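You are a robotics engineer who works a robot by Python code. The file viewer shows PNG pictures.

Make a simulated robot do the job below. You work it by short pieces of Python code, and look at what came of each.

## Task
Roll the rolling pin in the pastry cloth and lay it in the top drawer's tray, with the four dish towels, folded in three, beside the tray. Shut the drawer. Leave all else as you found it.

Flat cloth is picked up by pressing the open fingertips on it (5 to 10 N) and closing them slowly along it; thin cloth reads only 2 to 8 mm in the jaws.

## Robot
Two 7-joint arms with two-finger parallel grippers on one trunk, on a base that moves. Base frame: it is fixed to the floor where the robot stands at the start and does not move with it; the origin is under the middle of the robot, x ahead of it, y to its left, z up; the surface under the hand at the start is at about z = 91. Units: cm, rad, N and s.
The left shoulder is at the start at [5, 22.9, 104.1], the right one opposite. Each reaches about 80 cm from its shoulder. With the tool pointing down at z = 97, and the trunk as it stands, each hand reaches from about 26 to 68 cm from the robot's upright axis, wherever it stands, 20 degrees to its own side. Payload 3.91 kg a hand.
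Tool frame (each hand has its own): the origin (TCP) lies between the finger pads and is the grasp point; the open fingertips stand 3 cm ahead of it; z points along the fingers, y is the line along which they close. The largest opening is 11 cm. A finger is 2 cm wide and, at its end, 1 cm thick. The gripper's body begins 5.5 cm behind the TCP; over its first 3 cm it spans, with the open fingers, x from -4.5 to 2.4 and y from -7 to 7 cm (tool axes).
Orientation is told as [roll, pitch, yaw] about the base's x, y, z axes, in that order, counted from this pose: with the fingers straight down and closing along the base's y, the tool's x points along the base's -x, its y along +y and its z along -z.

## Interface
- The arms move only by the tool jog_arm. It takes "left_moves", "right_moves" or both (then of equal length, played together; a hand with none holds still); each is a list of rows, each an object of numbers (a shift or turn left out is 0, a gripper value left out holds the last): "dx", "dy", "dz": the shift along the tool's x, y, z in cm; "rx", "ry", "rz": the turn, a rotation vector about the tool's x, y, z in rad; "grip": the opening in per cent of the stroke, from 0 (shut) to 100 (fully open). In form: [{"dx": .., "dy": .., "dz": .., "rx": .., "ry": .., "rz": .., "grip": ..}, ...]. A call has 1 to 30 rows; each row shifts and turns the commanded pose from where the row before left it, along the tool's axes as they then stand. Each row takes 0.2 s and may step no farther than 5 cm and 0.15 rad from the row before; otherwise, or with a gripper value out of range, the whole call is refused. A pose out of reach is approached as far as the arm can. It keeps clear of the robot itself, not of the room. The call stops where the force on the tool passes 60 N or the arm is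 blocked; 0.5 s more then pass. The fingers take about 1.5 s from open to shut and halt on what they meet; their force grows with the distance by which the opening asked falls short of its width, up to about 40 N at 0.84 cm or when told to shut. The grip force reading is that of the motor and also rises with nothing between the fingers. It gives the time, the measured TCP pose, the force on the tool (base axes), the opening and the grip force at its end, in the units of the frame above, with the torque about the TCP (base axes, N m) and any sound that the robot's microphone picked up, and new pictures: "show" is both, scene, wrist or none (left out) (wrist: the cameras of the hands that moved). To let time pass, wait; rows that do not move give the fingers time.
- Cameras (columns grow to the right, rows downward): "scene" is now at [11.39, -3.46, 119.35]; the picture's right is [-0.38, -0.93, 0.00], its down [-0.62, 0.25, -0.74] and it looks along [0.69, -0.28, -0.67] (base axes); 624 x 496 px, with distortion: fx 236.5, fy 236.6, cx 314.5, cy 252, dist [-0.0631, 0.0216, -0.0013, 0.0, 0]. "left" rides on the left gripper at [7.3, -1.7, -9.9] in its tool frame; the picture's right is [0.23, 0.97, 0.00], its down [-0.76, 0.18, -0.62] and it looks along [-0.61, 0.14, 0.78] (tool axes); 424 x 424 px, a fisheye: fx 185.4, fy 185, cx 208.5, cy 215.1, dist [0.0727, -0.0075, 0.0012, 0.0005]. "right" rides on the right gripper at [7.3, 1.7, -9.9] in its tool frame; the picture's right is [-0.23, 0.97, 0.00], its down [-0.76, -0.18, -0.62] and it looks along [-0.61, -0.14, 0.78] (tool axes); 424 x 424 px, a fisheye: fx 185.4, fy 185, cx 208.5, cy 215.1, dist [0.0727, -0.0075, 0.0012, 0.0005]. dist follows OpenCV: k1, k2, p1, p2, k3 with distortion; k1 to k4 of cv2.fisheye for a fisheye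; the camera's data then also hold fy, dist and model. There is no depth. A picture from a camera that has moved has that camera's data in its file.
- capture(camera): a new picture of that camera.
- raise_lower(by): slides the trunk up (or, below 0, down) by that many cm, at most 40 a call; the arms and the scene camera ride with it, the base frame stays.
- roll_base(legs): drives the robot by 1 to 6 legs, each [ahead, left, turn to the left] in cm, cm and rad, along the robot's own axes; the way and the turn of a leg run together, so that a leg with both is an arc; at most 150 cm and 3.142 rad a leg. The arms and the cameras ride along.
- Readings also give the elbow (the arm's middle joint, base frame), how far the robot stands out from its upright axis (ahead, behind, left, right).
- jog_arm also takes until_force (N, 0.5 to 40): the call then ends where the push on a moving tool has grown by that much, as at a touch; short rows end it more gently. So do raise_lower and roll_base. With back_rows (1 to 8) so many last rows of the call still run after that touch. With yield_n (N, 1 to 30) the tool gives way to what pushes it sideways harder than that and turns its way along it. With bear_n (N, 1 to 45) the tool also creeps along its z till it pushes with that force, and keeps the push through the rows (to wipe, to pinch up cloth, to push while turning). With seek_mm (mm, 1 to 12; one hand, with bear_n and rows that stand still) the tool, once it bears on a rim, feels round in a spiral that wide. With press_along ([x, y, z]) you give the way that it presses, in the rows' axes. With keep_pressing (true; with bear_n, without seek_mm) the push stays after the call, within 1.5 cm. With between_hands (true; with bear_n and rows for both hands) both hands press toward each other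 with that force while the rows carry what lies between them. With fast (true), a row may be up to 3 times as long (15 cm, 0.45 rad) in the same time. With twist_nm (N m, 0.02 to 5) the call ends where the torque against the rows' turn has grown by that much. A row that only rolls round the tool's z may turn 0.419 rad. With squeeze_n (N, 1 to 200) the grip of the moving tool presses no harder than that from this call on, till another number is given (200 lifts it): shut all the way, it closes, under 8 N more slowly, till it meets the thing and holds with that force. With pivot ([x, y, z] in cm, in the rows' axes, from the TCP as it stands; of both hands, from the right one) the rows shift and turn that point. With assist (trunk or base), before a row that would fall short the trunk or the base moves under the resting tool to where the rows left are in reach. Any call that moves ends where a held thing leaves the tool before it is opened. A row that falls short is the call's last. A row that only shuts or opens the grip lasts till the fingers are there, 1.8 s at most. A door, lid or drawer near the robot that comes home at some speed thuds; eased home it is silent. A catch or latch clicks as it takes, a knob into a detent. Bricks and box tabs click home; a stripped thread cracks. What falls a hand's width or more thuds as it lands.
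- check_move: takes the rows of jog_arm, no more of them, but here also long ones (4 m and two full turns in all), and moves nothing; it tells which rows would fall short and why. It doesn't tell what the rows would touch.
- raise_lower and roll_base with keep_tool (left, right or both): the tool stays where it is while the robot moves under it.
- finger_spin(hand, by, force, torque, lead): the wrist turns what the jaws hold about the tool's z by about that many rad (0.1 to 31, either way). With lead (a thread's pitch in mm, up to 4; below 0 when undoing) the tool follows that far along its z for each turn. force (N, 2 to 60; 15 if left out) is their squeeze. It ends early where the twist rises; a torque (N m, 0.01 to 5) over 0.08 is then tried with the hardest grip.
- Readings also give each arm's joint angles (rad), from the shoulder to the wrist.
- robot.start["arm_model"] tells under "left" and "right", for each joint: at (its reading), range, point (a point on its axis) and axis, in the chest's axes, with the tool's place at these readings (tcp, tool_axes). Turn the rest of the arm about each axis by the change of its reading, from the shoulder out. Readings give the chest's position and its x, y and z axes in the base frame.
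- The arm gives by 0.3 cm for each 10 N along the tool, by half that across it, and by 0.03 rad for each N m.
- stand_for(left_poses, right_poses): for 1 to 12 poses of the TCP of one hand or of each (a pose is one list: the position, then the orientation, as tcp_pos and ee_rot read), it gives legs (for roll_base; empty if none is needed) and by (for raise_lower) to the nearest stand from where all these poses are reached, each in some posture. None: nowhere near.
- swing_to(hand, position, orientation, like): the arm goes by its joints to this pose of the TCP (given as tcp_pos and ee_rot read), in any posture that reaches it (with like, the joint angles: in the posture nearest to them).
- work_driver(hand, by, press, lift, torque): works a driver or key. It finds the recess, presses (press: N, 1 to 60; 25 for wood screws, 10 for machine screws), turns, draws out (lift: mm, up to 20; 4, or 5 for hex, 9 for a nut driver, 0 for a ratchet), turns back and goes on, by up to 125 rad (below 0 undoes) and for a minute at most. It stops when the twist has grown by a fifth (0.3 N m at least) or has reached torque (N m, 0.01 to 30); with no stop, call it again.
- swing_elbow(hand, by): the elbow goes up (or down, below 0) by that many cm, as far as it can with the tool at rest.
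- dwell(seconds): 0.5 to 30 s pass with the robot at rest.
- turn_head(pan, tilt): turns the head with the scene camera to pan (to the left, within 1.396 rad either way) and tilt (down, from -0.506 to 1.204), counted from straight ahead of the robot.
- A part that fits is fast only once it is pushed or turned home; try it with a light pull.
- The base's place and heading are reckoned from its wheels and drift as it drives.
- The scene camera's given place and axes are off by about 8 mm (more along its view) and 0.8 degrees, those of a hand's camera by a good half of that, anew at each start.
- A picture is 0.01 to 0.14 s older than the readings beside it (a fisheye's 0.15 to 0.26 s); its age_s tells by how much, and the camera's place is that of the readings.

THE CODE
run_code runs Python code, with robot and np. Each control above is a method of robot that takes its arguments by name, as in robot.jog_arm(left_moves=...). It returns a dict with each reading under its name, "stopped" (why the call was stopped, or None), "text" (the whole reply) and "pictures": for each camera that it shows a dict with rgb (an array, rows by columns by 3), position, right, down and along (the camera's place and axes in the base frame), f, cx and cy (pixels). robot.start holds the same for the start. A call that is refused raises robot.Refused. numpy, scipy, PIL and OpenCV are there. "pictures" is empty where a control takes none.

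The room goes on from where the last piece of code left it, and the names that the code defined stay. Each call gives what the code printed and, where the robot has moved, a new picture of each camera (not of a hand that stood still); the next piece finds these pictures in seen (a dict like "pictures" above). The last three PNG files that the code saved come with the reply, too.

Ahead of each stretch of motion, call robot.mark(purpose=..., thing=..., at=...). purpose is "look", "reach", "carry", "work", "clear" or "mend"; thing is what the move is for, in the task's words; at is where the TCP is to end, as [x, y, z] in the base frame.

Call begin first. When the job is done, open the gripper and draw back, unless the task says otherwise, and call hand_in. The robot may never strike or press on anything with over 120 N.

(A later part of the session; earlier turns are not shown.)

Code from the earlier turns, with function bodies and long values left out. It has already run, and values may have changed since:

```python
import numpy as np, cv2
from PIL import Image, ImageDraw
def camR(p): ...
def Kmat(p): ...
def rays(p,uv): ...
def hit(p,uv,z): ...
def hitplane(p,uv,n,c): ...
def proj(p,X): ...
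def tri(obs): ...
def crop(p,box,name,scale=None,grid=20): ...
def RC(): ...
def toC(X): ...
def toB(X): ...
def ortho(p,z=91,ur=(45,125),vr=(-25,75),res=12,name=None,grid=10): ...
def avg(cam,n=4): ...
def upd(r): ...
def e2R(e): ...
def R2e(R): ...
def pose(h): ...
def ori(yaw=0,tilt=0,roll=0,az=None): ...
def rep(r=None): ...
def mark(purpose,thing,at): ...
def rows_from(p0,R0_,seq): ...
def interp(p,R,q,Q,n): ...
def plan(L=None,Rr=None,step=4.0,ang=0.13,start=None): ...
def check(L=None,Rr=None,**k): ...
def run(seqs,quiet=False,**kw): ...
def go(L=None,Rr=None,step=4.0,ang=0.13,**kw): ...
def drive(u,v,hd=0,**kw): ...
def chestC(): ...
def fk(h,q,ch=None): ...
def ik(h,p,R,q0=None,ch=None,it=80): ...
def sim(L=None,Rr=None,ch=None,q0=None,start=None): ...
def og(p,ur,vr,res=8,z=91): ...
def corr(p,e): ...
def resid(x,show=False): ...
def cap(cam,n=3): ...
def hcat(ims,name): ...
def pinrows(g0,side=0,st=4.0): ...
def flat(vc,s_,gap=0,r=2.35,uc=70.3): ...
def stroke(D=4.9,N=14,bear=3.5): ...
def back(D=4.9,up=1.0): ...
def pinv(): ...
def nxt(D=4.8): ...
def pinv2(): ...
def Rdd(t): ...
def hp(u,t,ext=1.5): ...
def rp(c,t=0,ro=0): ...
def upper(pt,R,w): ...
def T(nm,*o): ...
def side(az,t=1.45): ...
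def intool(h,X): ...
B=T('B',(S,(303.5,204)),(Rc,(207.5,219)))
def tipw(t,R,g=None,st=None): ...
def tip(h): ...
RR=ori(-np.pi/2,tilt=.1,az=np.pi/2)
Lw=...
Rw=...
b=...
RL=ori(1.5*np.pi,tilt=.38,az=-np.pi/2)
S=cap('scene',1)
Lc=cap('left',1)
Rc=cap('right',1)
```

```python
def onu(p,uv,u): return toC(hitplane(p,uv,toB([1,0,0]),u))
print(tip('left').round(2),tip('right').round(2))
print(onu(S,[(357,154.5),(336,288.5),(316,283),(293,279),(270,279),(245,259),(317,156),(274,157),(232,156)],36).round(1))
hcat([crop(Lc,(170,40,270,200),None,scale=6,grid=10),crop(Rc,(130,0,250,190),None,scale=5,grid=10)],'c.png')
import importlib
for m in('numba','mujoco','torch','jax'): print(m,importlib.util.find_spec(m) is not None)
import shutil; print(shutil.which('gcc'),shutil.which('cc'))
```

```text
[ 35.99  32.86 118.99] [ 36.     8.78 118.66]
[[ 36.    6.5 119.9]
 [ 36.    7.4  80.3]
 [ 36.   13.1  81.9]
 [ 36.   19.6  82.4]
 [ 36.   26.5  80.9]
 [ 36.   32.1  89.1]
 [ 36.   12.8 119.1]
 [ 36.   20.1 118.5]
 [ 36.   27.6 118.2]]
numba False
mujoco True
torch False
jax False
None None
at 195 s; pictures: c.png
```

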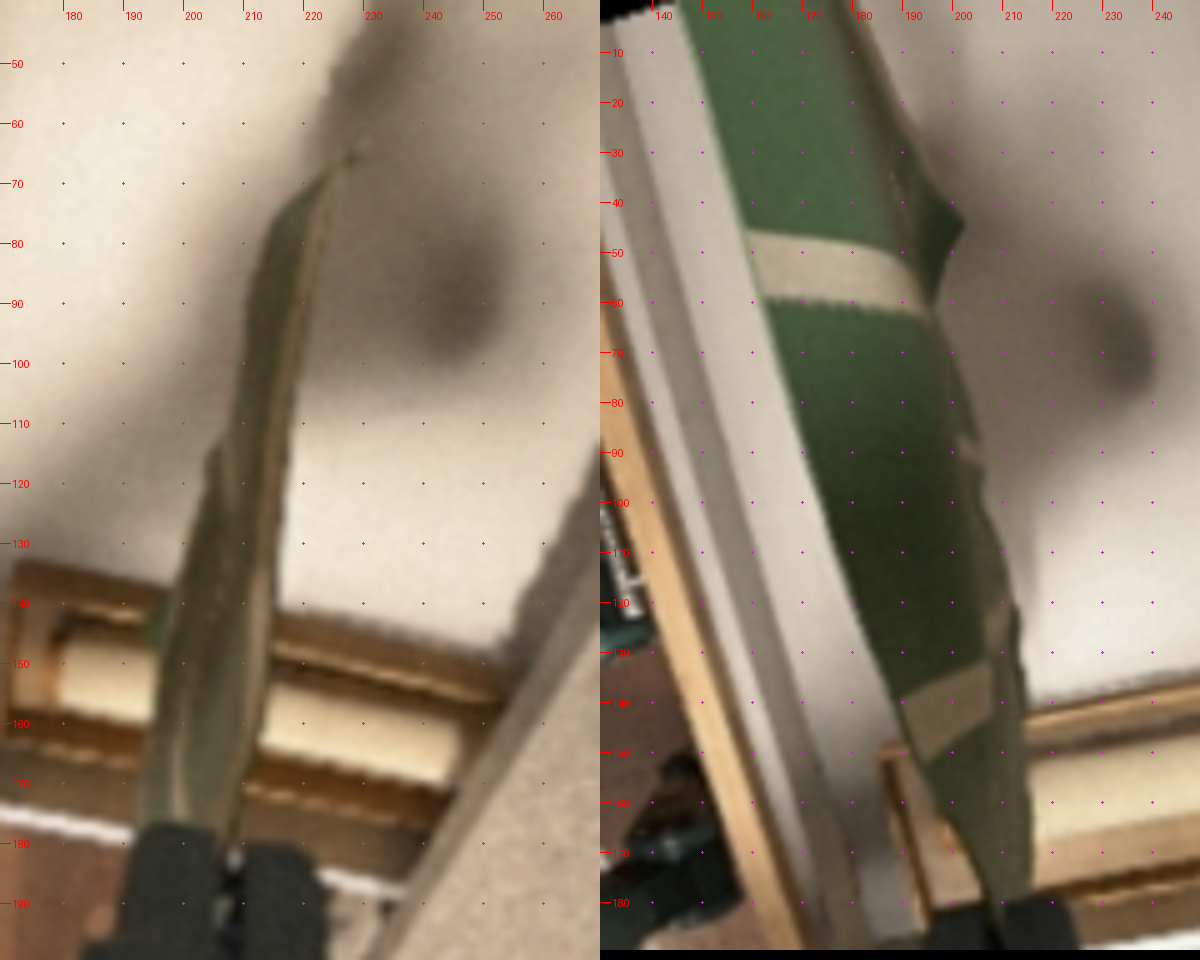

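```python
D=T('D',(S,(245,259)),(Lc,(229,65)),(Rc,(202,44)))
import mujoco
def strip(Lg,mu=.5,L=38.3,n=30,muc=.7):
    ds=L/n/100; m=0.002; k=m*9.81/ds*(Lg/100)**3/ds; dmp=k*0.03
    s=f'<mujoco><option timestep="0.0005" integrator="implicitfast" cone="elliptic" impratio="5" viscosity="0.02"/><default><geom solref="0.004 1" condim="3"/></default><worldbody><geom type="plane" size="1 1 1" friction="{mu}" priority="1"/><body pos="0 0 0"><joint type="slide" axis="1 0 0" name="x" armature="1"/><joint type="slide" axis="0 0 1" name="z" armature="1"/><geom size="0.001" mass="0.001" contype="0" conaffinity="0"/>'
    for i in range(n): s+=f'<body pos="0 0 {0 if i==0 else -ds}"><joint axis="0 1 0" stiffness="{k*(2 if i==0 else 1)}" damping="{dmp}" armature="2e-8"/><geom type="capsule" fromto="0 0 0 0 0 {-ds}" size="0.001" mass="{m}" friction="{muc}"/>'
    s+=f'<body pos="0 0 {-ds}"/>'+'</body>'*(n+1)+'</worldbody><actuator><position joint="x" kp="10000" kv="200"/><position joint="z" kp="10000" kv="200"/></actuator></mujoco>'
    return mujoco.MjModel.from_xml_string(s)
def lay(M,path,sp=8,release=True):
    d=mujoco.MjData(M); P=np.array(path,float)/100; d.qpos[:2]=P[0]; d.ctrl[:]=P[0]; snaps=[]
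    for a,b in zip(P[:-1],P[1:]):
        N=int(np.linalg.norm(b-a)*100/sp/M.opt.timestep)+1
        for i in range(N): d.ctrl[:]=a+(b-a)*(i+1)/N; mujoco.mj_step(M,d)
        snaps.append(d.xpos[2:,[0,2]].copy()*100)
    for i in range(600): mujoco.mj_step(M,d)
    snaps.append(d.xpos[2:,[0,2]].copy()*100)
    return snaps
def summ(X):
    X=X[::-1]; x=X[:,0]; n=len(x); i1=np.argmax(x[:int(n*.6)]); i2=i1+np.argmin(x[i1:])
    return 'end0 %.1f fold1 %.1f fold2 %.1f top %.1f h %.1f'%(x[0],x[i1],x[i2],x[-1],X[:-4,1].max())
def draw(list_,name):
    I=Image.new('RGB',(420*len(list_),620),'white'); d=ImageDraw.Draw(I)
    for j,sn in enumerate(list_):
        for g in range(-5,21,5): d.line([(420*j+100+g*14,0),(420*j+100+g*14,600)],fill=(225,225,225))
        for i,X in enumerate(sn): d.line([(420*j+100+x*14,600-z*14) for x,z in X],fill=(0,0,0) if i==len(sn)-1 else (255-30*i,40*i%255,200),width=2 if i==len(sn)-1 else 1)
    I.save(name)
path=[(0,39),(0,38.1),(3.5,36.5),(13.5,26.5),(9,24.5),(-1.5,13.5),(3.5,12),(11,5),(12,2.5)]
out=[]
for Lg in(1.5,2.2,3.0):
    sn=lay(strip(Lg),path); out.append(sn); print(Lg,summ(sn[-1]))
draw(out,'sim.png')
```

```text
D [38.2 32.3 85.3] [1.52 0.64 1.92] dist to tip 44.0
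1.5 end0 -0.7 fold1 12.7 fold2 1.4 top 12.0 h 1.3
2.2 end0 0.8 fold1 13.4 fold2 1.3 top 12.0 h 2.2
3.0 end0 0.5 fold1 13.1 fold2 1.4 top 12.0 h 2.8
at 195 s; pictures: sim.png
```

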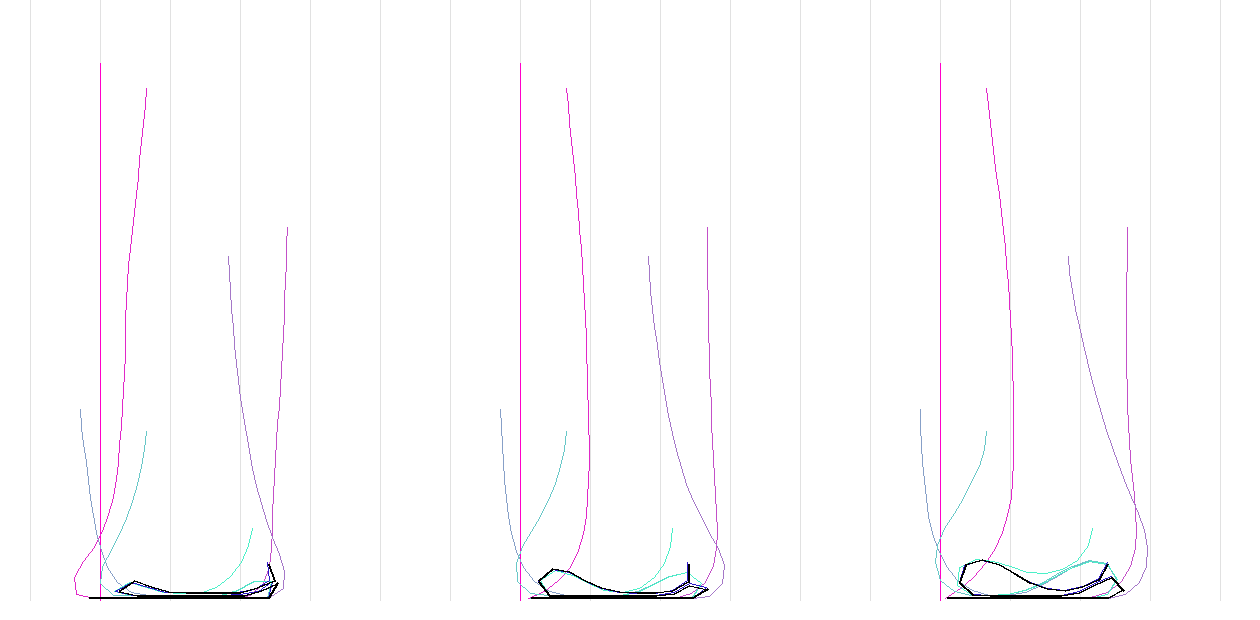

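```python
path=[(-.5,39.3),(1.2,38.0),(4,36.3),(13.3,26.6),(8.8,24.3),(-2.2,12.6),(2.8,11),(9.8,4.6),(10.8,2.6)]
out=[]
for Lg,mu in((1.5,.5),(2.2,.3),(2.2,.8),(3.0,.5)):
    sn=lay(strip(Lg,mu),path,sp=6); out.append(sn); print(Lg,mu,summ(sn[-1]))
draw(out[:3],'sim.png')
RL=ori(1.5*np.pi,tilt=.55,az=-np.pi/2)
ch=(np.array([-15,3.5,124.4]),np.eye(3))
sim([tipw([24+x,33.6,76+h],RL) for x,h in path],[tipw([24+x,9,76+h],RR) for x,h in path],ch=ch)
S=cap('scene',1); Lc=cap('left',1); Rc=cap('right',1)
hcat([crop(S,(220,220,350,300),None,scale=5,grid=10),crop(Lc,(190,40,260,160),None,scale=5,grid=10),crop(Rc,(160,0,240,130),None,scale=5,grid=10)],'c.png')
```

```text
1.5 0.5 end0 0.6 fold1 13.3 fold2 0.7 top 10.8 h 1.6
2.2 0.3 end0 0.8 fold1 13.0 fold2 0.8 top 10.8 h 2.2
2.2 0.8 end0 0.4 fold1 12.9 fold2 0.8 top 10.8 h 2.2
3.0 0.5 end0 0.3 fold1 12.8 fold2 0.9 top 10.8 h 2.8
l [ 24.  35. 118.] err 0.0 0.00 q [ 2.34  1.38 -2.12  1.86 -0.89  1.48  2.05] elb [ -4.  57. 129.] wr [ 24.  45. 134.] maxv 57
l [ 25.  35. 117.] err 0.0 0.00 q [ 2.29  1.33 -2.14  1.81 -0.89  1.43  2.  ] elb [ -3.  56. 129.] wr [ 25.  45. 133.] maxv 56
l [ 28.  35. 115.] err 0.0 0.00 q [ 2.22  1.25 -2.16  1.72 -0.86  1.37  1.93] elb [ -0.  55. 130.] wr [ 28.  45. 131.] maxv 55
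l [ 37.  35. 105.] err 0.0 0.00 q [ 1.88  0.95 -2.17  1.3  -0.72  1.2   1.64] elb [  9.  51. 129.] wr [ 37.  45. 121.] maxv 53
l [ 33.  35. 103.] err 0.0 0.00 q [ 1.91  1.08 -2.23  1.52 -0.8   1.1   1.69] elb [  5.  53. 129.] wr [ 33.  45. 119.] maxv 53
l [22. 35. 91.] err 0.0 0.00 q [ 1.76  1.3  -2.38  1.82 -0.99  0.78  1.65] elb [ -0.  56. 125.] wr [ 22.  45. 107.] maxv 56
l [27. 35. 90.] err 0.0 0.00 q [ 1.66  1.12 -2.32  1.6  -0.82  0.78  1.53] elb [  5.  54. 124.] wr [ 27.  45. 106.] maxv 54
l [34. 35. 83.] err 0.0 0.00 q [ 1.37  0.84 -2.18  1.12 -0.59  0.85  1.3 ] elb [ 11.  48. 119.] wr [34. 45. 99.] maxv 48
l [35. 35. 81.] err 0.0 0.00 q [ 1.3   0.77 -2.14  0.99 -0.55  0.88  1.24] elb [ 12.  47. 117.] wr [35. 45. 97.] maxv 47
r [ 24.   9. 118.] err 0.0 0.00 q [ 2.36  0.07 -2.05  1.65 -0.72  1.14 -0.36] elb [ 13. -20. 146.] wr [ 24.   7. 137.] maxv -20
r [ 25.   9. 117.] err 0.0 0.00 q [ 2.32  0.06 -2.07  1.6  -0.74  1.13 -0.39] elb [ 13. -19. 145.] wr [ 25.   7. 136.] maxv -19
r [ 28.   9. 115.] err 0.0 0.00 q [ 2.25  0.03 -2.1   1.51 -0.76  1.13 -0.44] elb [ 15. -19. 143.] wr [ 28.   7. 134.] maxv -19
r [ 37.   9. 106.] err 0.0 0.00 q [ 1.93 -0.08 -2.21  1.1  -0.84  1.12 -0.66] elb [ 19. -15. 134.] wr [ 37.   7. 124.] maxv -15
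r [ 33.   9. 103.] err 0.0 0.00 q [ 1.98 -0.05 -2.24  1.34 -0.88  0.98 -0.52] elb [ 19. -16. 136.] wr [ 33.   7. 122.] maxv -16
r [22.  9. 92.] err 0.0 0.00 q [ 1.95 -0.22 -2.45  1.69 -1.08  0.53 -0.1 ] elb [ 18. -11. 134.] wr [ 22.   7. 111.] maxv -11
r [27.  9. 90.] err 0.0 0.00 q [ 1.82 -0.17 -2.44  1.48 -1.04  0.64 -0.29] elb [ 20. -13. 130.] wr [ 27.   7. 109.] maxv -13
r [34.  9. 84.] err 0.0 0.00 q [ 1.52 -0.19 -2.42  0.99 -1.    0.78 -0.6 ] elb [ 20. -12. 121.] wr [ 34.   7. 102.] maxv -12
r [35.  9. 82.] err 0.0 0.00 q [ 1.43 -0.21 -2.41  0.86 -1.    0.81 -0.67] elb [ 20. -12. 119.] wr [ 35.   7. 100.] maxv -12
at 195 s; pictures: sim.png, c.png
```

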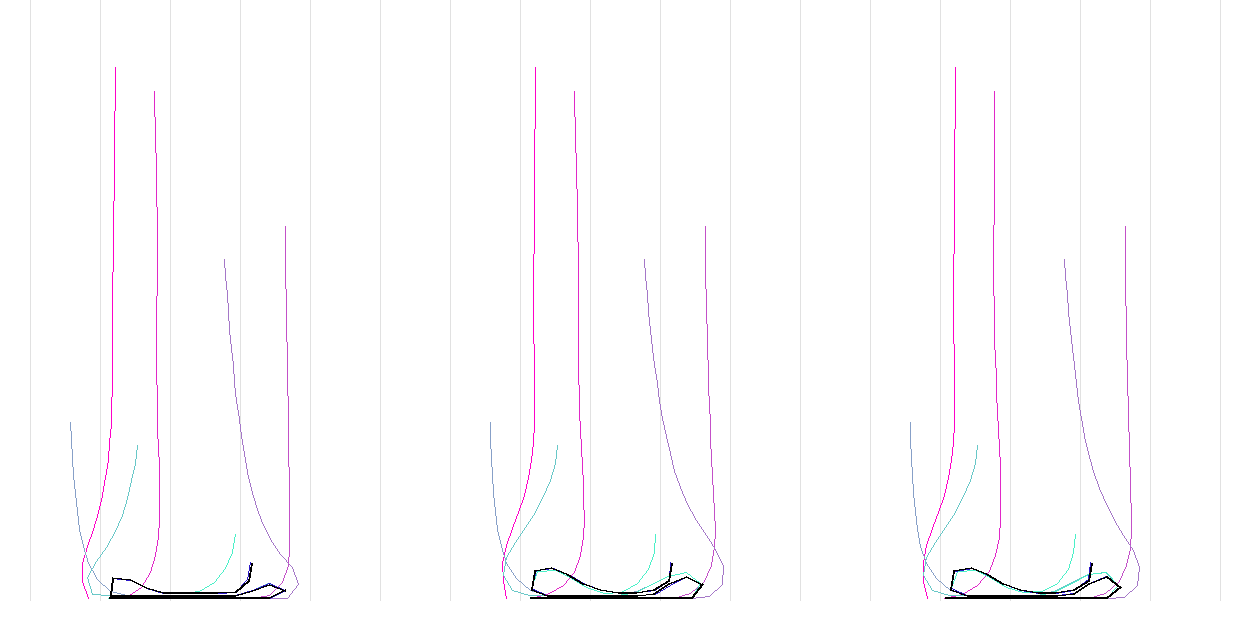

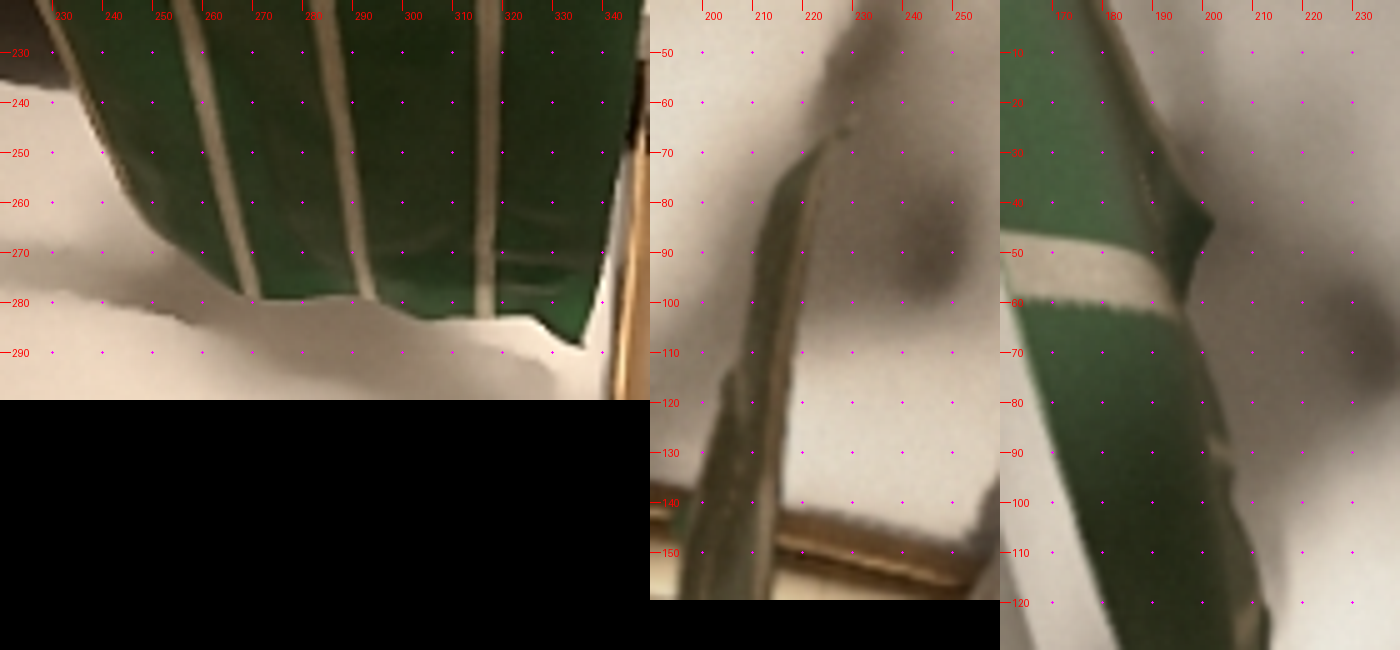

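```python
D=T('D',(Lc,(229.5,64.5)),(Rc,(202.3,44)))
print(proj(S,toB(D)),proj(S,toB([36,34.5,80.5])))
for z in(81,83,85,87): print(z,toC(hit(Lc,[(229.5,64.5),(214,76),(210,92),(194,146)],z)).round(1).tolist(),toC(hit(Rc,[(202.3,44)],z)).round(1).tolist())
L3=cap('left',6);R3=cap('right',6)
def enh(p,g=.6):
    q=dict(p); q['rgb']=(255*(p['rgb']/255.)**g).astype(np.uint8); return q
hcat([crop(enh(L3),(200,50,245,110),None,scale=14,grid=10),crop(enh(R3),(175,15,220,75),None,scale=14,grid=10)],'c.png')
```

```text
D [38.5 31.8 80.7] [0.29 0.29] dist to tip 48.3
[[255.35580152 270.26207565]] [[244.16956444 276.27541558]]
81 [[38.1, 31.8, 81.0], [35.4, 28.1, 81.0], [35.4, 23.7, 81.0], [34.3, 4.8, 81.0]] [[38.7, 31.7, 81.0]]
83 [[38.0, 32.3, 83.0], [35.3, 28.8, 83.0], [35.3, 24.6, 83.0], [34.3, 6.4, 83.0]] [[38.7, 31.1, 83.0]]
85 [[37.8, 32.9, 85.0], [35.3, 29.5, 85.0], [35.3, 25.4, 85.0], [34.3, 8.1, 85.0]] [[38.6, 30.5, 85.0]]
87 [[37.7, 33.4, 87.0], [35.3, 30.1, 87.0], [35.3, 26.3, 87.0], [34.3, 9.8, 87.0]] [[38.6, 29.8, 87.0]]
at 195 s; pictures: c.png
```

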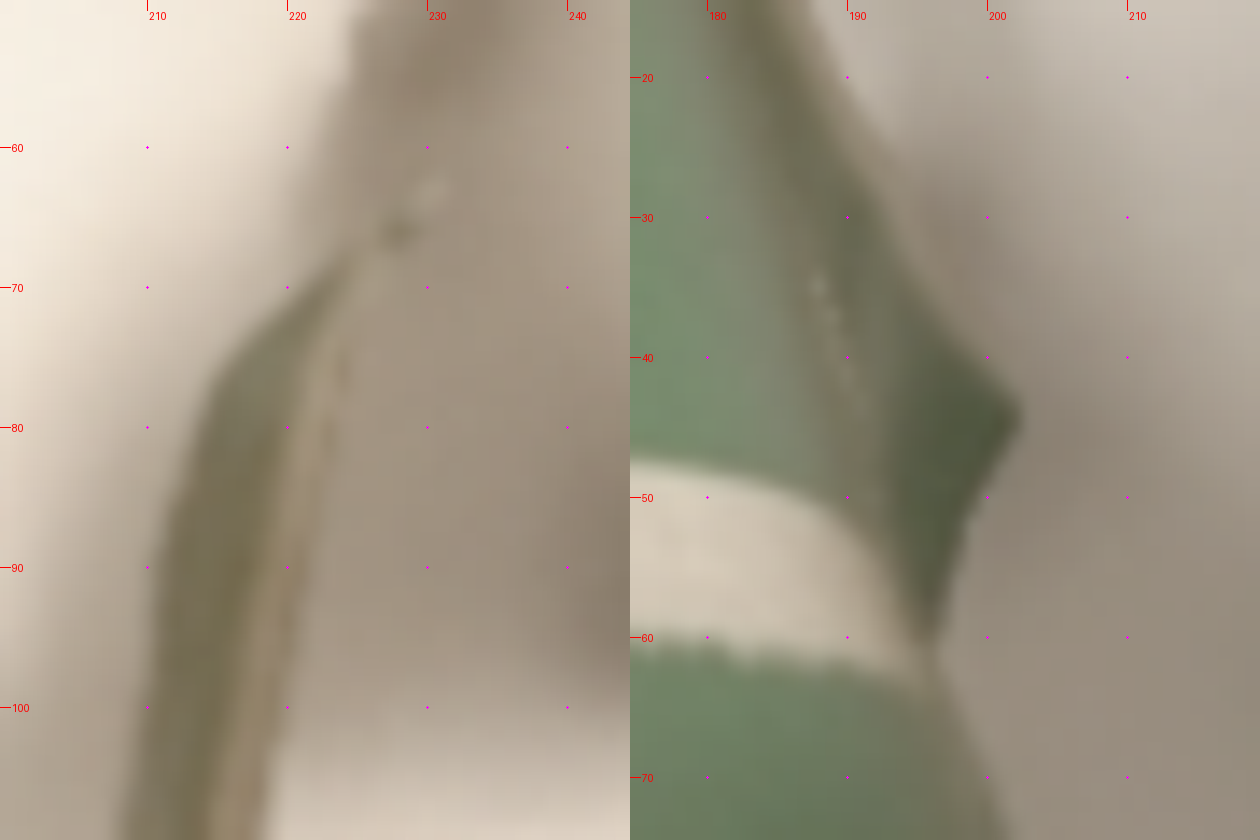

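```python
mark('carry','green dish towel',[24,9.2,118.5])
r=drive(-15,4.5,0)
X0=24.3; ZF=76.2; vR=9.2; vL=33.75
def zl(pts,st=1.2): return [tipw([X0+x,vL,ZF+h],RL,None,st) for x,h in pts],[tipw([X0+x,vR,ZF+h],RR,None,st) for x,h in pts]
a,b=zl([(1.5,41),(-.6,39.6)],1.0); r=go(a,b,ang=.05,quiet=True)
r=upd(robot.dwell(seconds=1))
S=cap('scene',1); crop(S,(160,60,420,340),'c0.png')
mark('work','green dish towel',[X0+13.3,vR,ZF+26.6+3])
a,b=zl([(1.2,38.0),(4,36.3),(7,33.3)],.7); r=go(a,b)
S=cap('scene',1); Lc=cap('left',1); crop(S,(160,160,420,340),'c.png')
```

```text
left C [ 32.29  32.   121.81] z [ 0.   -0.37 -0.93] y [1. 0. 0.] w 0.15 gf 14.3 F [-0.1  1.7 -1.3] elb [  5.  52. 136.] q [ 2.27  0.96 -2.08  1.56 -0.86  1.48  2.08]
right C [ 32.27   6.47 121.59] z [ 0.    0.1  -0.99] y [1. 0. 0.] w 0.19 gf 40.5 F [ 0.5 -0.2  0.1] elb [ 14. -20. 144.] q [ 2.27  0.09 -2.08  1.33 -0.73  1.33 -0.6 ]
base [-15.1   4.4] 0.003 chest 124.47 t 196.2 out [53.0, 30.0, 54.0, 31.0]
  | stops so far: 1
left C [ 31.35  35.3  111.94] z [-0.01 -0.52 -0.85] y [ 1.   -0.   -0.01] w 0.15 gf 13.7 F [-0.4  1.  -1.7] elb [  3.  55. 131.] q [ 2.09  1.14 -2.14  1.6  -0.84  1.3   1.86]
right C [ 31.3    8.89 112.45] z [-0.   0.1 -1. ] y [1. 0. 0.] w 0.19 gf 40.5 F [0.3 1.6 0.2] elb [ 17. -17. 141.] q [ 2.15  0.03 -2.14  1.41 -0.81  1.13 -0.5 ]
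base [-15.1   4.4] 0.003 chest 124.39 t 204.1 out [52.0, 30.0, 57.0, 30.0]
  | left joints allow a turn about the tool's z of: [4.887, -1.222]
  | right joints allow a turn about the tool's z of: [3.84, -2.618]
  | stops so far: 1
at 205 s; pictures: scene, right, left, c0.png, c.png
```

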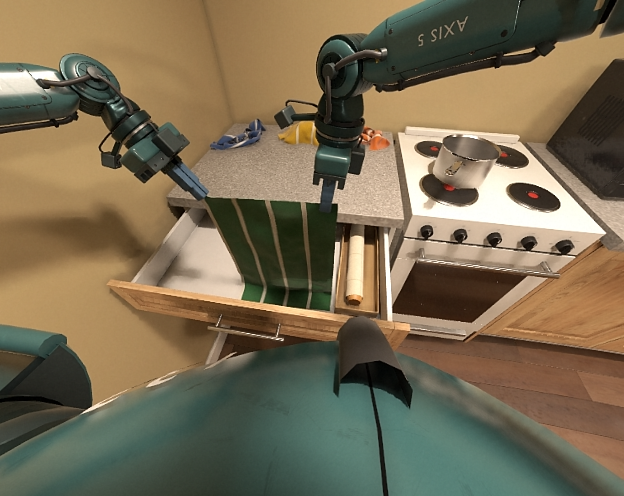

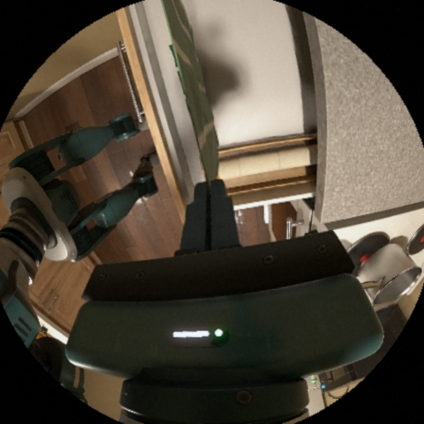

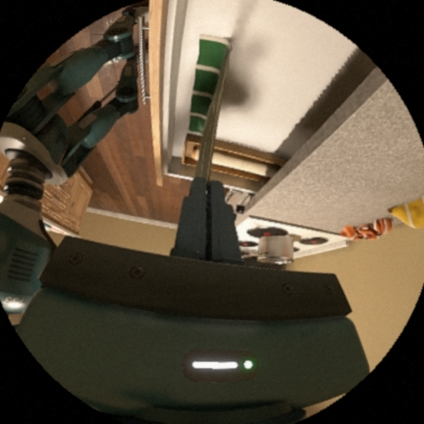

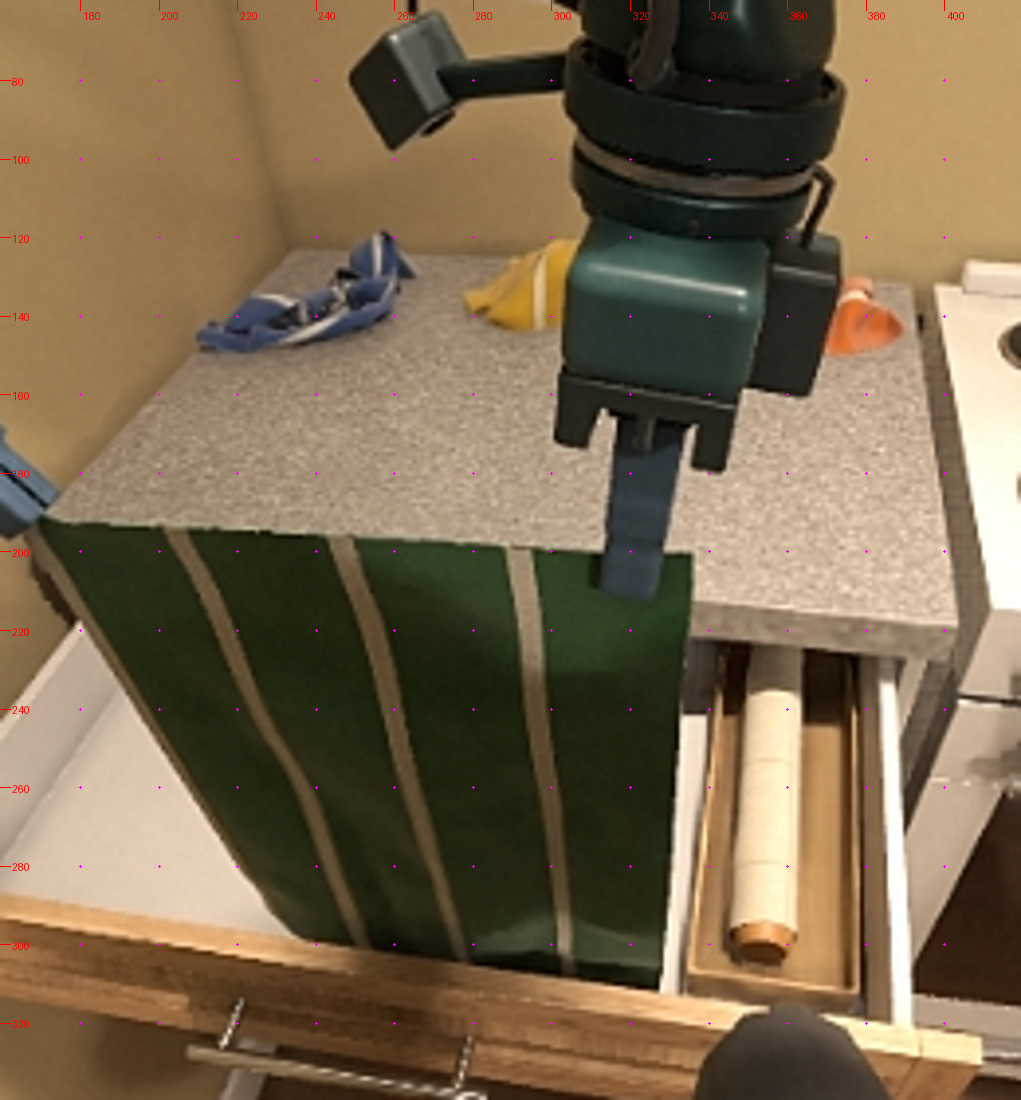

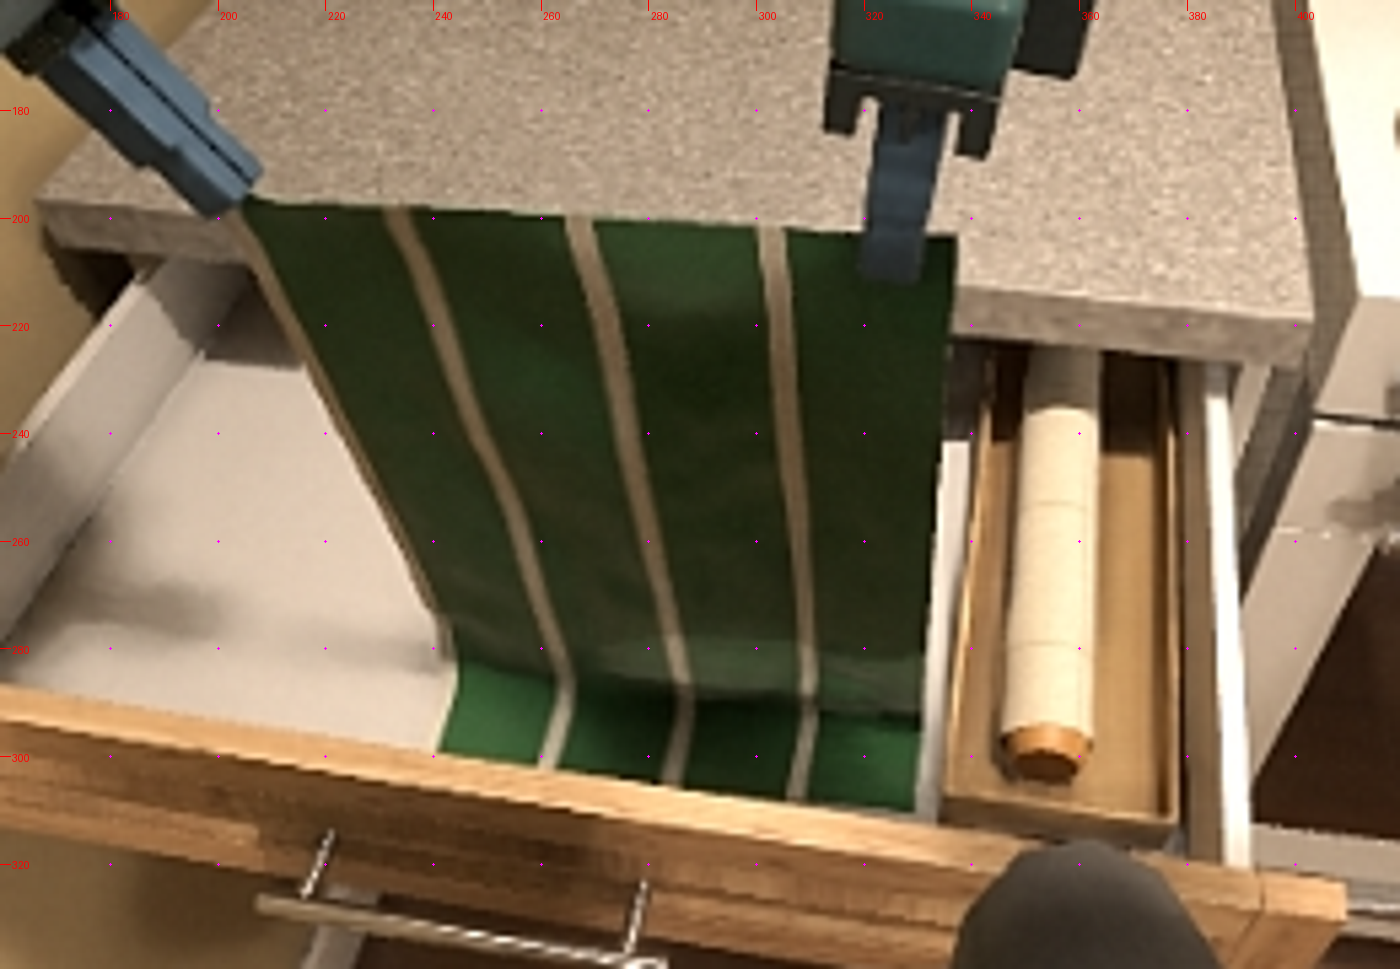

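```python
o1=ortho(Lc,z=76.3,ur=(18,44),vr=(0,42),res=16,grid=5)
a,b=zl([(13.3,26.6)],1.0); r=go(a,b,quiet=True)
Lc=cap('left',1); o2=ortho(Lc,z=76.3,ur=(18,44),vr=(0,42),res=16,grid=5); hcat([o1,o2],'o.png')
print(onu(S,[(241,299)],28), toC(hit(S,[(241,299),(329,310)],76.3)).round(1))
```

```text
[[28.         33.58562166 74.03390455]] [[26.9 32.6 76.3]
 [27.3  6.6 76.3]]
at 208 s; pictures: scene, right, left, o.png
```

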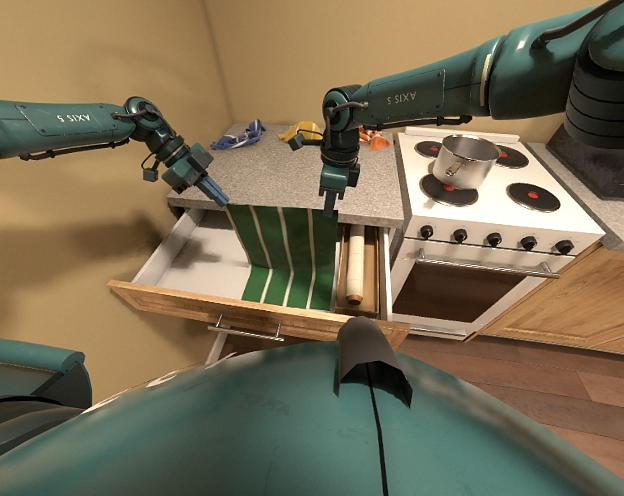

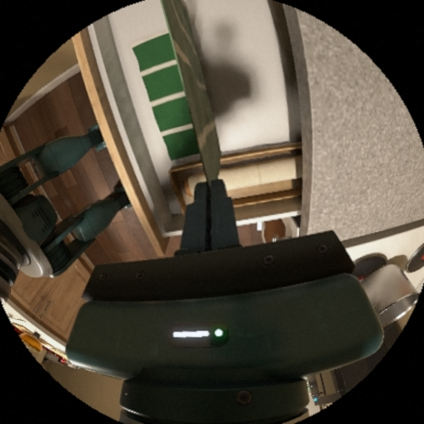

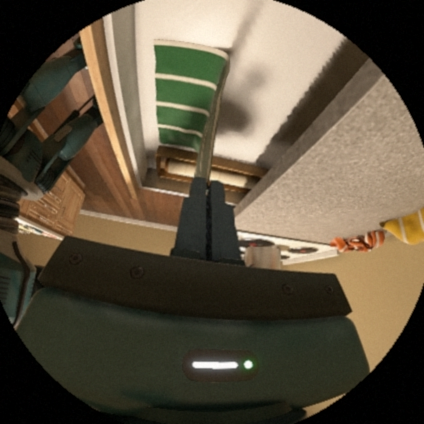

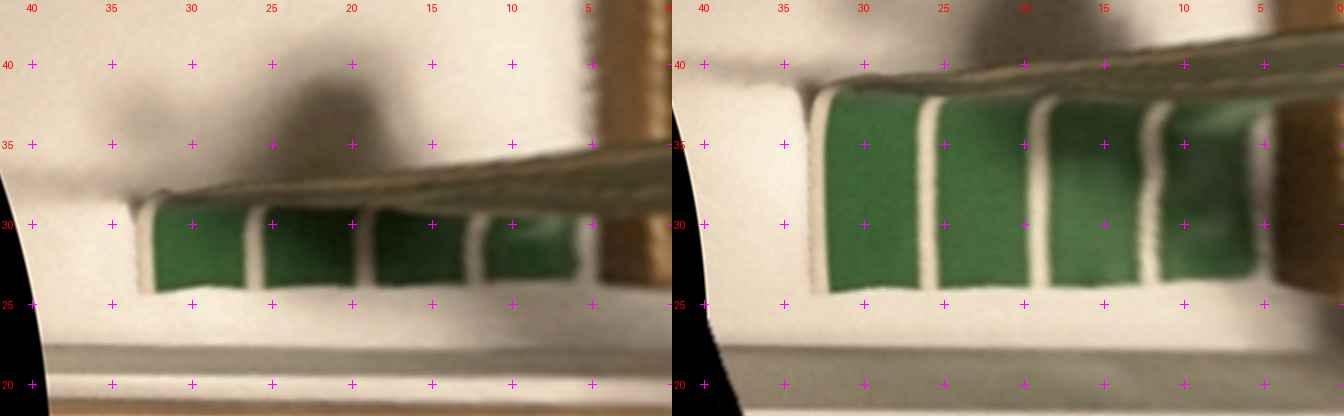

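```python
X0=25.5; ZF=75.3
mark('work','green dish towel',[X0-2.2,vR,ZF+12.6+3])
a,b=zl([(13.2,26.7),(8.8,24.3),(-2.2,12.8)],1.1); r=go(a,b)
S=cap('scene',1); Lc=cap('left',1); Rc=cap('right',1)
hcat([ortho(Lc,z=77,ur=(18,44),vr=(0,42),res=16,grid=5),ortho(Rc,z=77,ur=(18,44),vr=(0,42),res=16,grid=5)],'o.png'); crop(Lc,(140,0,380,200),'c.png')
```

```text
left C [23.24 35.38 90.76] z [-0.   -0.52 -0.85] y [ 1. -0. -0.] w 0.15 gf 13.6 F [-0.3 -0.7 -1. ] elb [  1.  57. 123.] q [ 1.58  1.27 -2.16  1.78 -1.04  0.82  1.69]
right C [23.28  8.89 91.05] z [-0.    0.1  -0.99] y [ 1. -0. -0.] w 0.19 gf 40.5 F [0.5 2.9 0.1] elb [ 21. -16. 129.] q [ 1.78 -0.03 -2.28  1.66 -1.37  0.75 -0.03]
base [-15.1   4.4] 0.003 chest 124.35 t 213.4 out [44.0, 30.0, 58.0, 30.0]
  | left joints allow a turn about the tool's z of: [4.712, -1.396]
  | right joints allow a turn about the tool's z of: [3.316, -2.967]
  | stops so far: 1
at 213 s; pictures: scene, right, left, o.png, c.png
```

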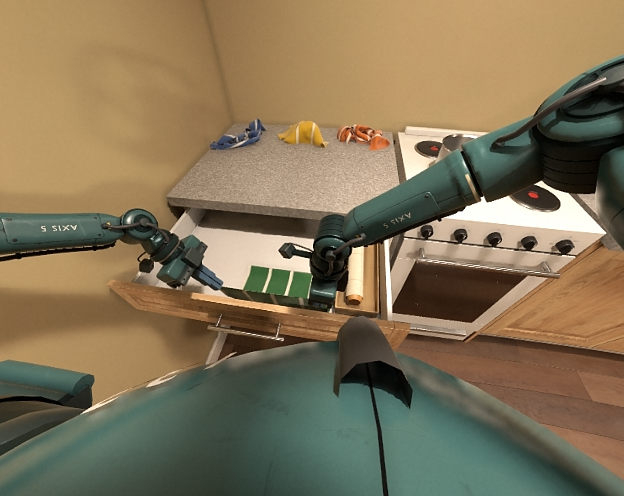

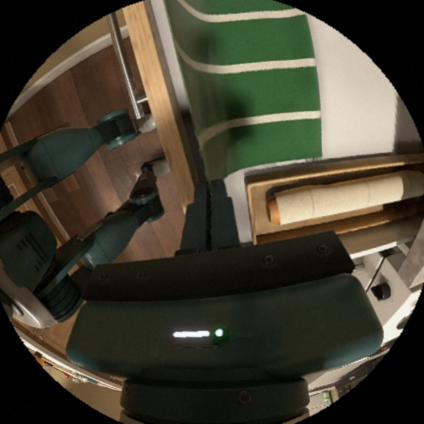

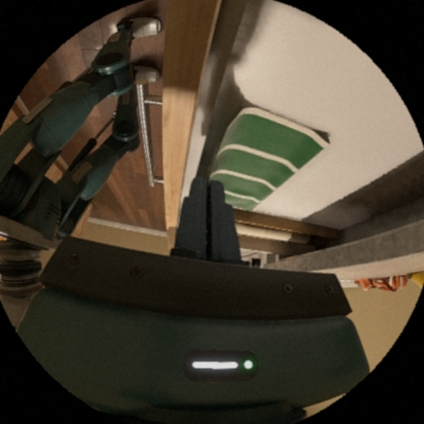

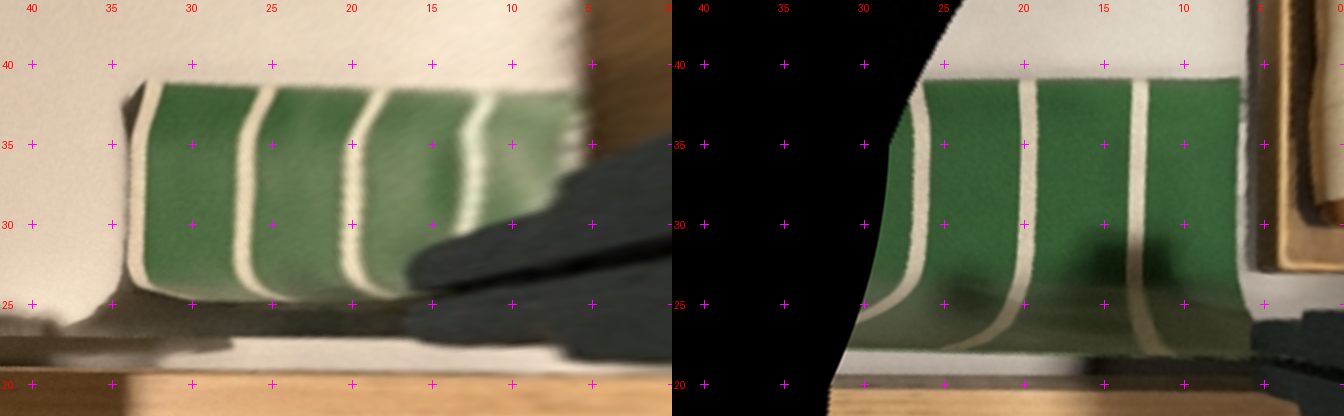

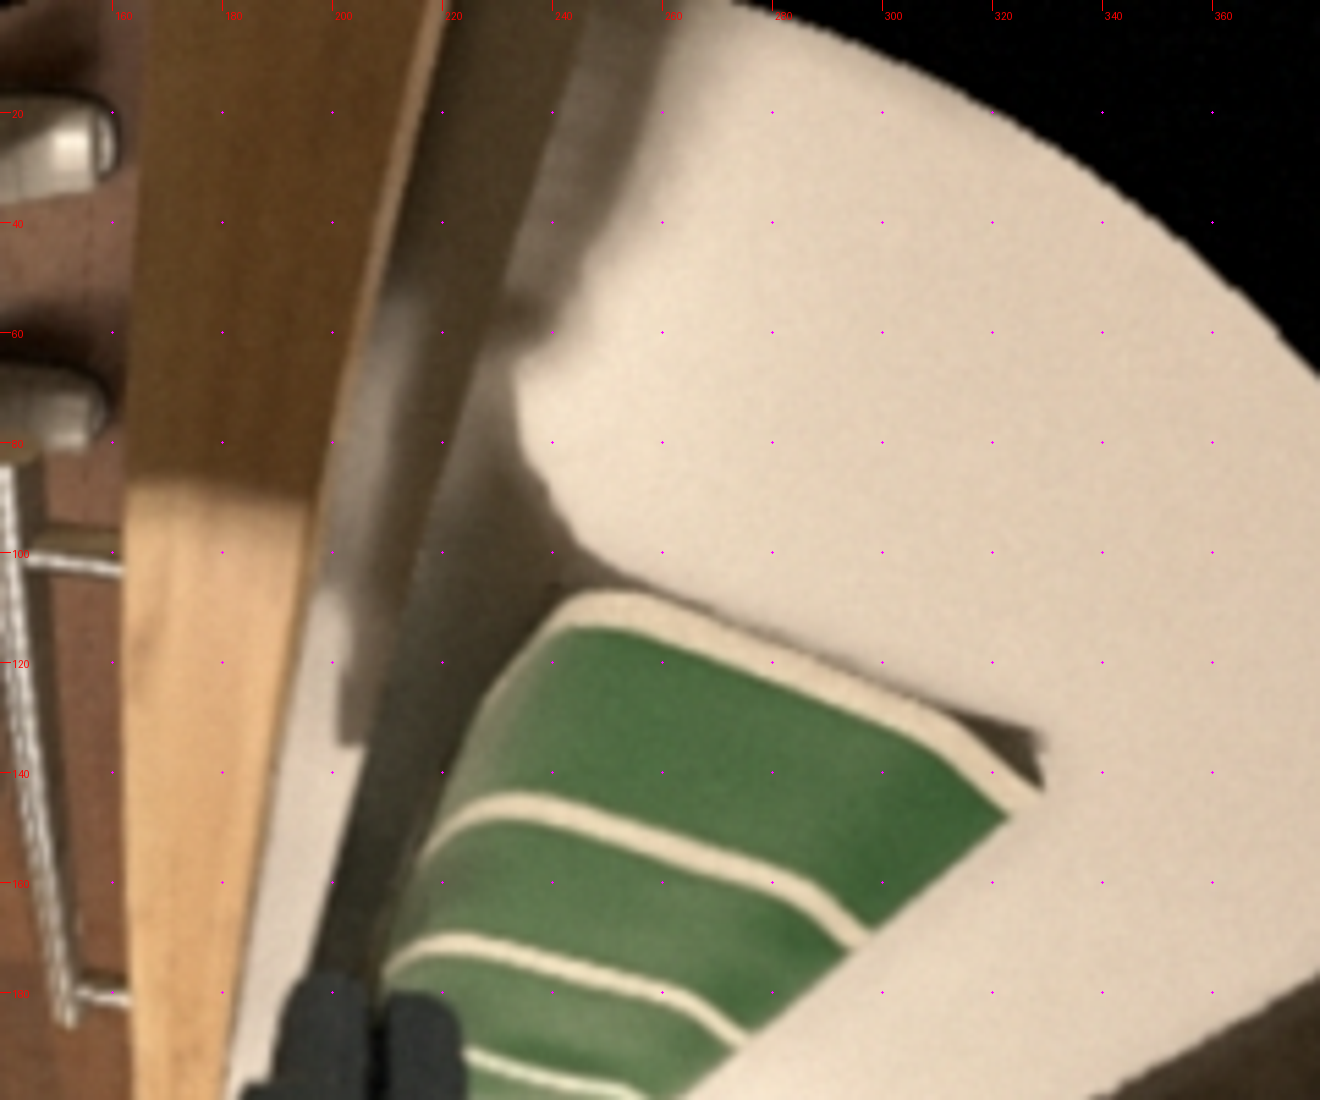

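```python
vL=33.55
mark('work','green dish towel',[X0+10.7,vR,ZF+2.7+3])
a,b=zl([(2.8,11),(9.6,4.8),(10.7,2.7)],1.0); r=go(a,b)
S=cap('scene',1); Lc=cap('left',1); Rc=cap('right',1)
hcat([ortho(S,z=76.8,ur=(18,44),vr=(0,42),res=16,grid=5),ortho(Rc,z=76.8,ur=(18,44),vr=(0,42),res=16,grid=5)],'o.png'); crop(Lc,(40,80,320,260),'c.png')
```

```text
left C [36.21 35.17 80.54] z [-0.   -0.52 -0.85] y [ 1.  0. -0.] w 0.15 gf 13.3 F [-0.4  1.2 -1.3] elb [ 12.  47. 115.] q [ 1.2   0.73 -1.94  0.89 -0.7   0.95  1.3 ]
right C [36.3   8.84 81.01] z [-0.   0.1 -1. ] y [1. 0. 0.] w 0.19 gf 40.1 F [0.3 1.1 0.3] elb [ 19. -12. 115.] q [ 1.31 -0.15 -2.15  0.75 -1.27  0.94 -0.7 ]
base [-15.1   4.4] 0.003 chest 124.44 t 217.7 out [57.0, 30.0, 49.0, 30.0]
  | left joints allow a turn about the tool's z of: [4.363, -1.92]
  | right joints allow a turn about the tool's z of: [3.665, -2.269]
  | stops so far: 1
at 218 s; pictures: scene, right, left, o.png, c.png
```

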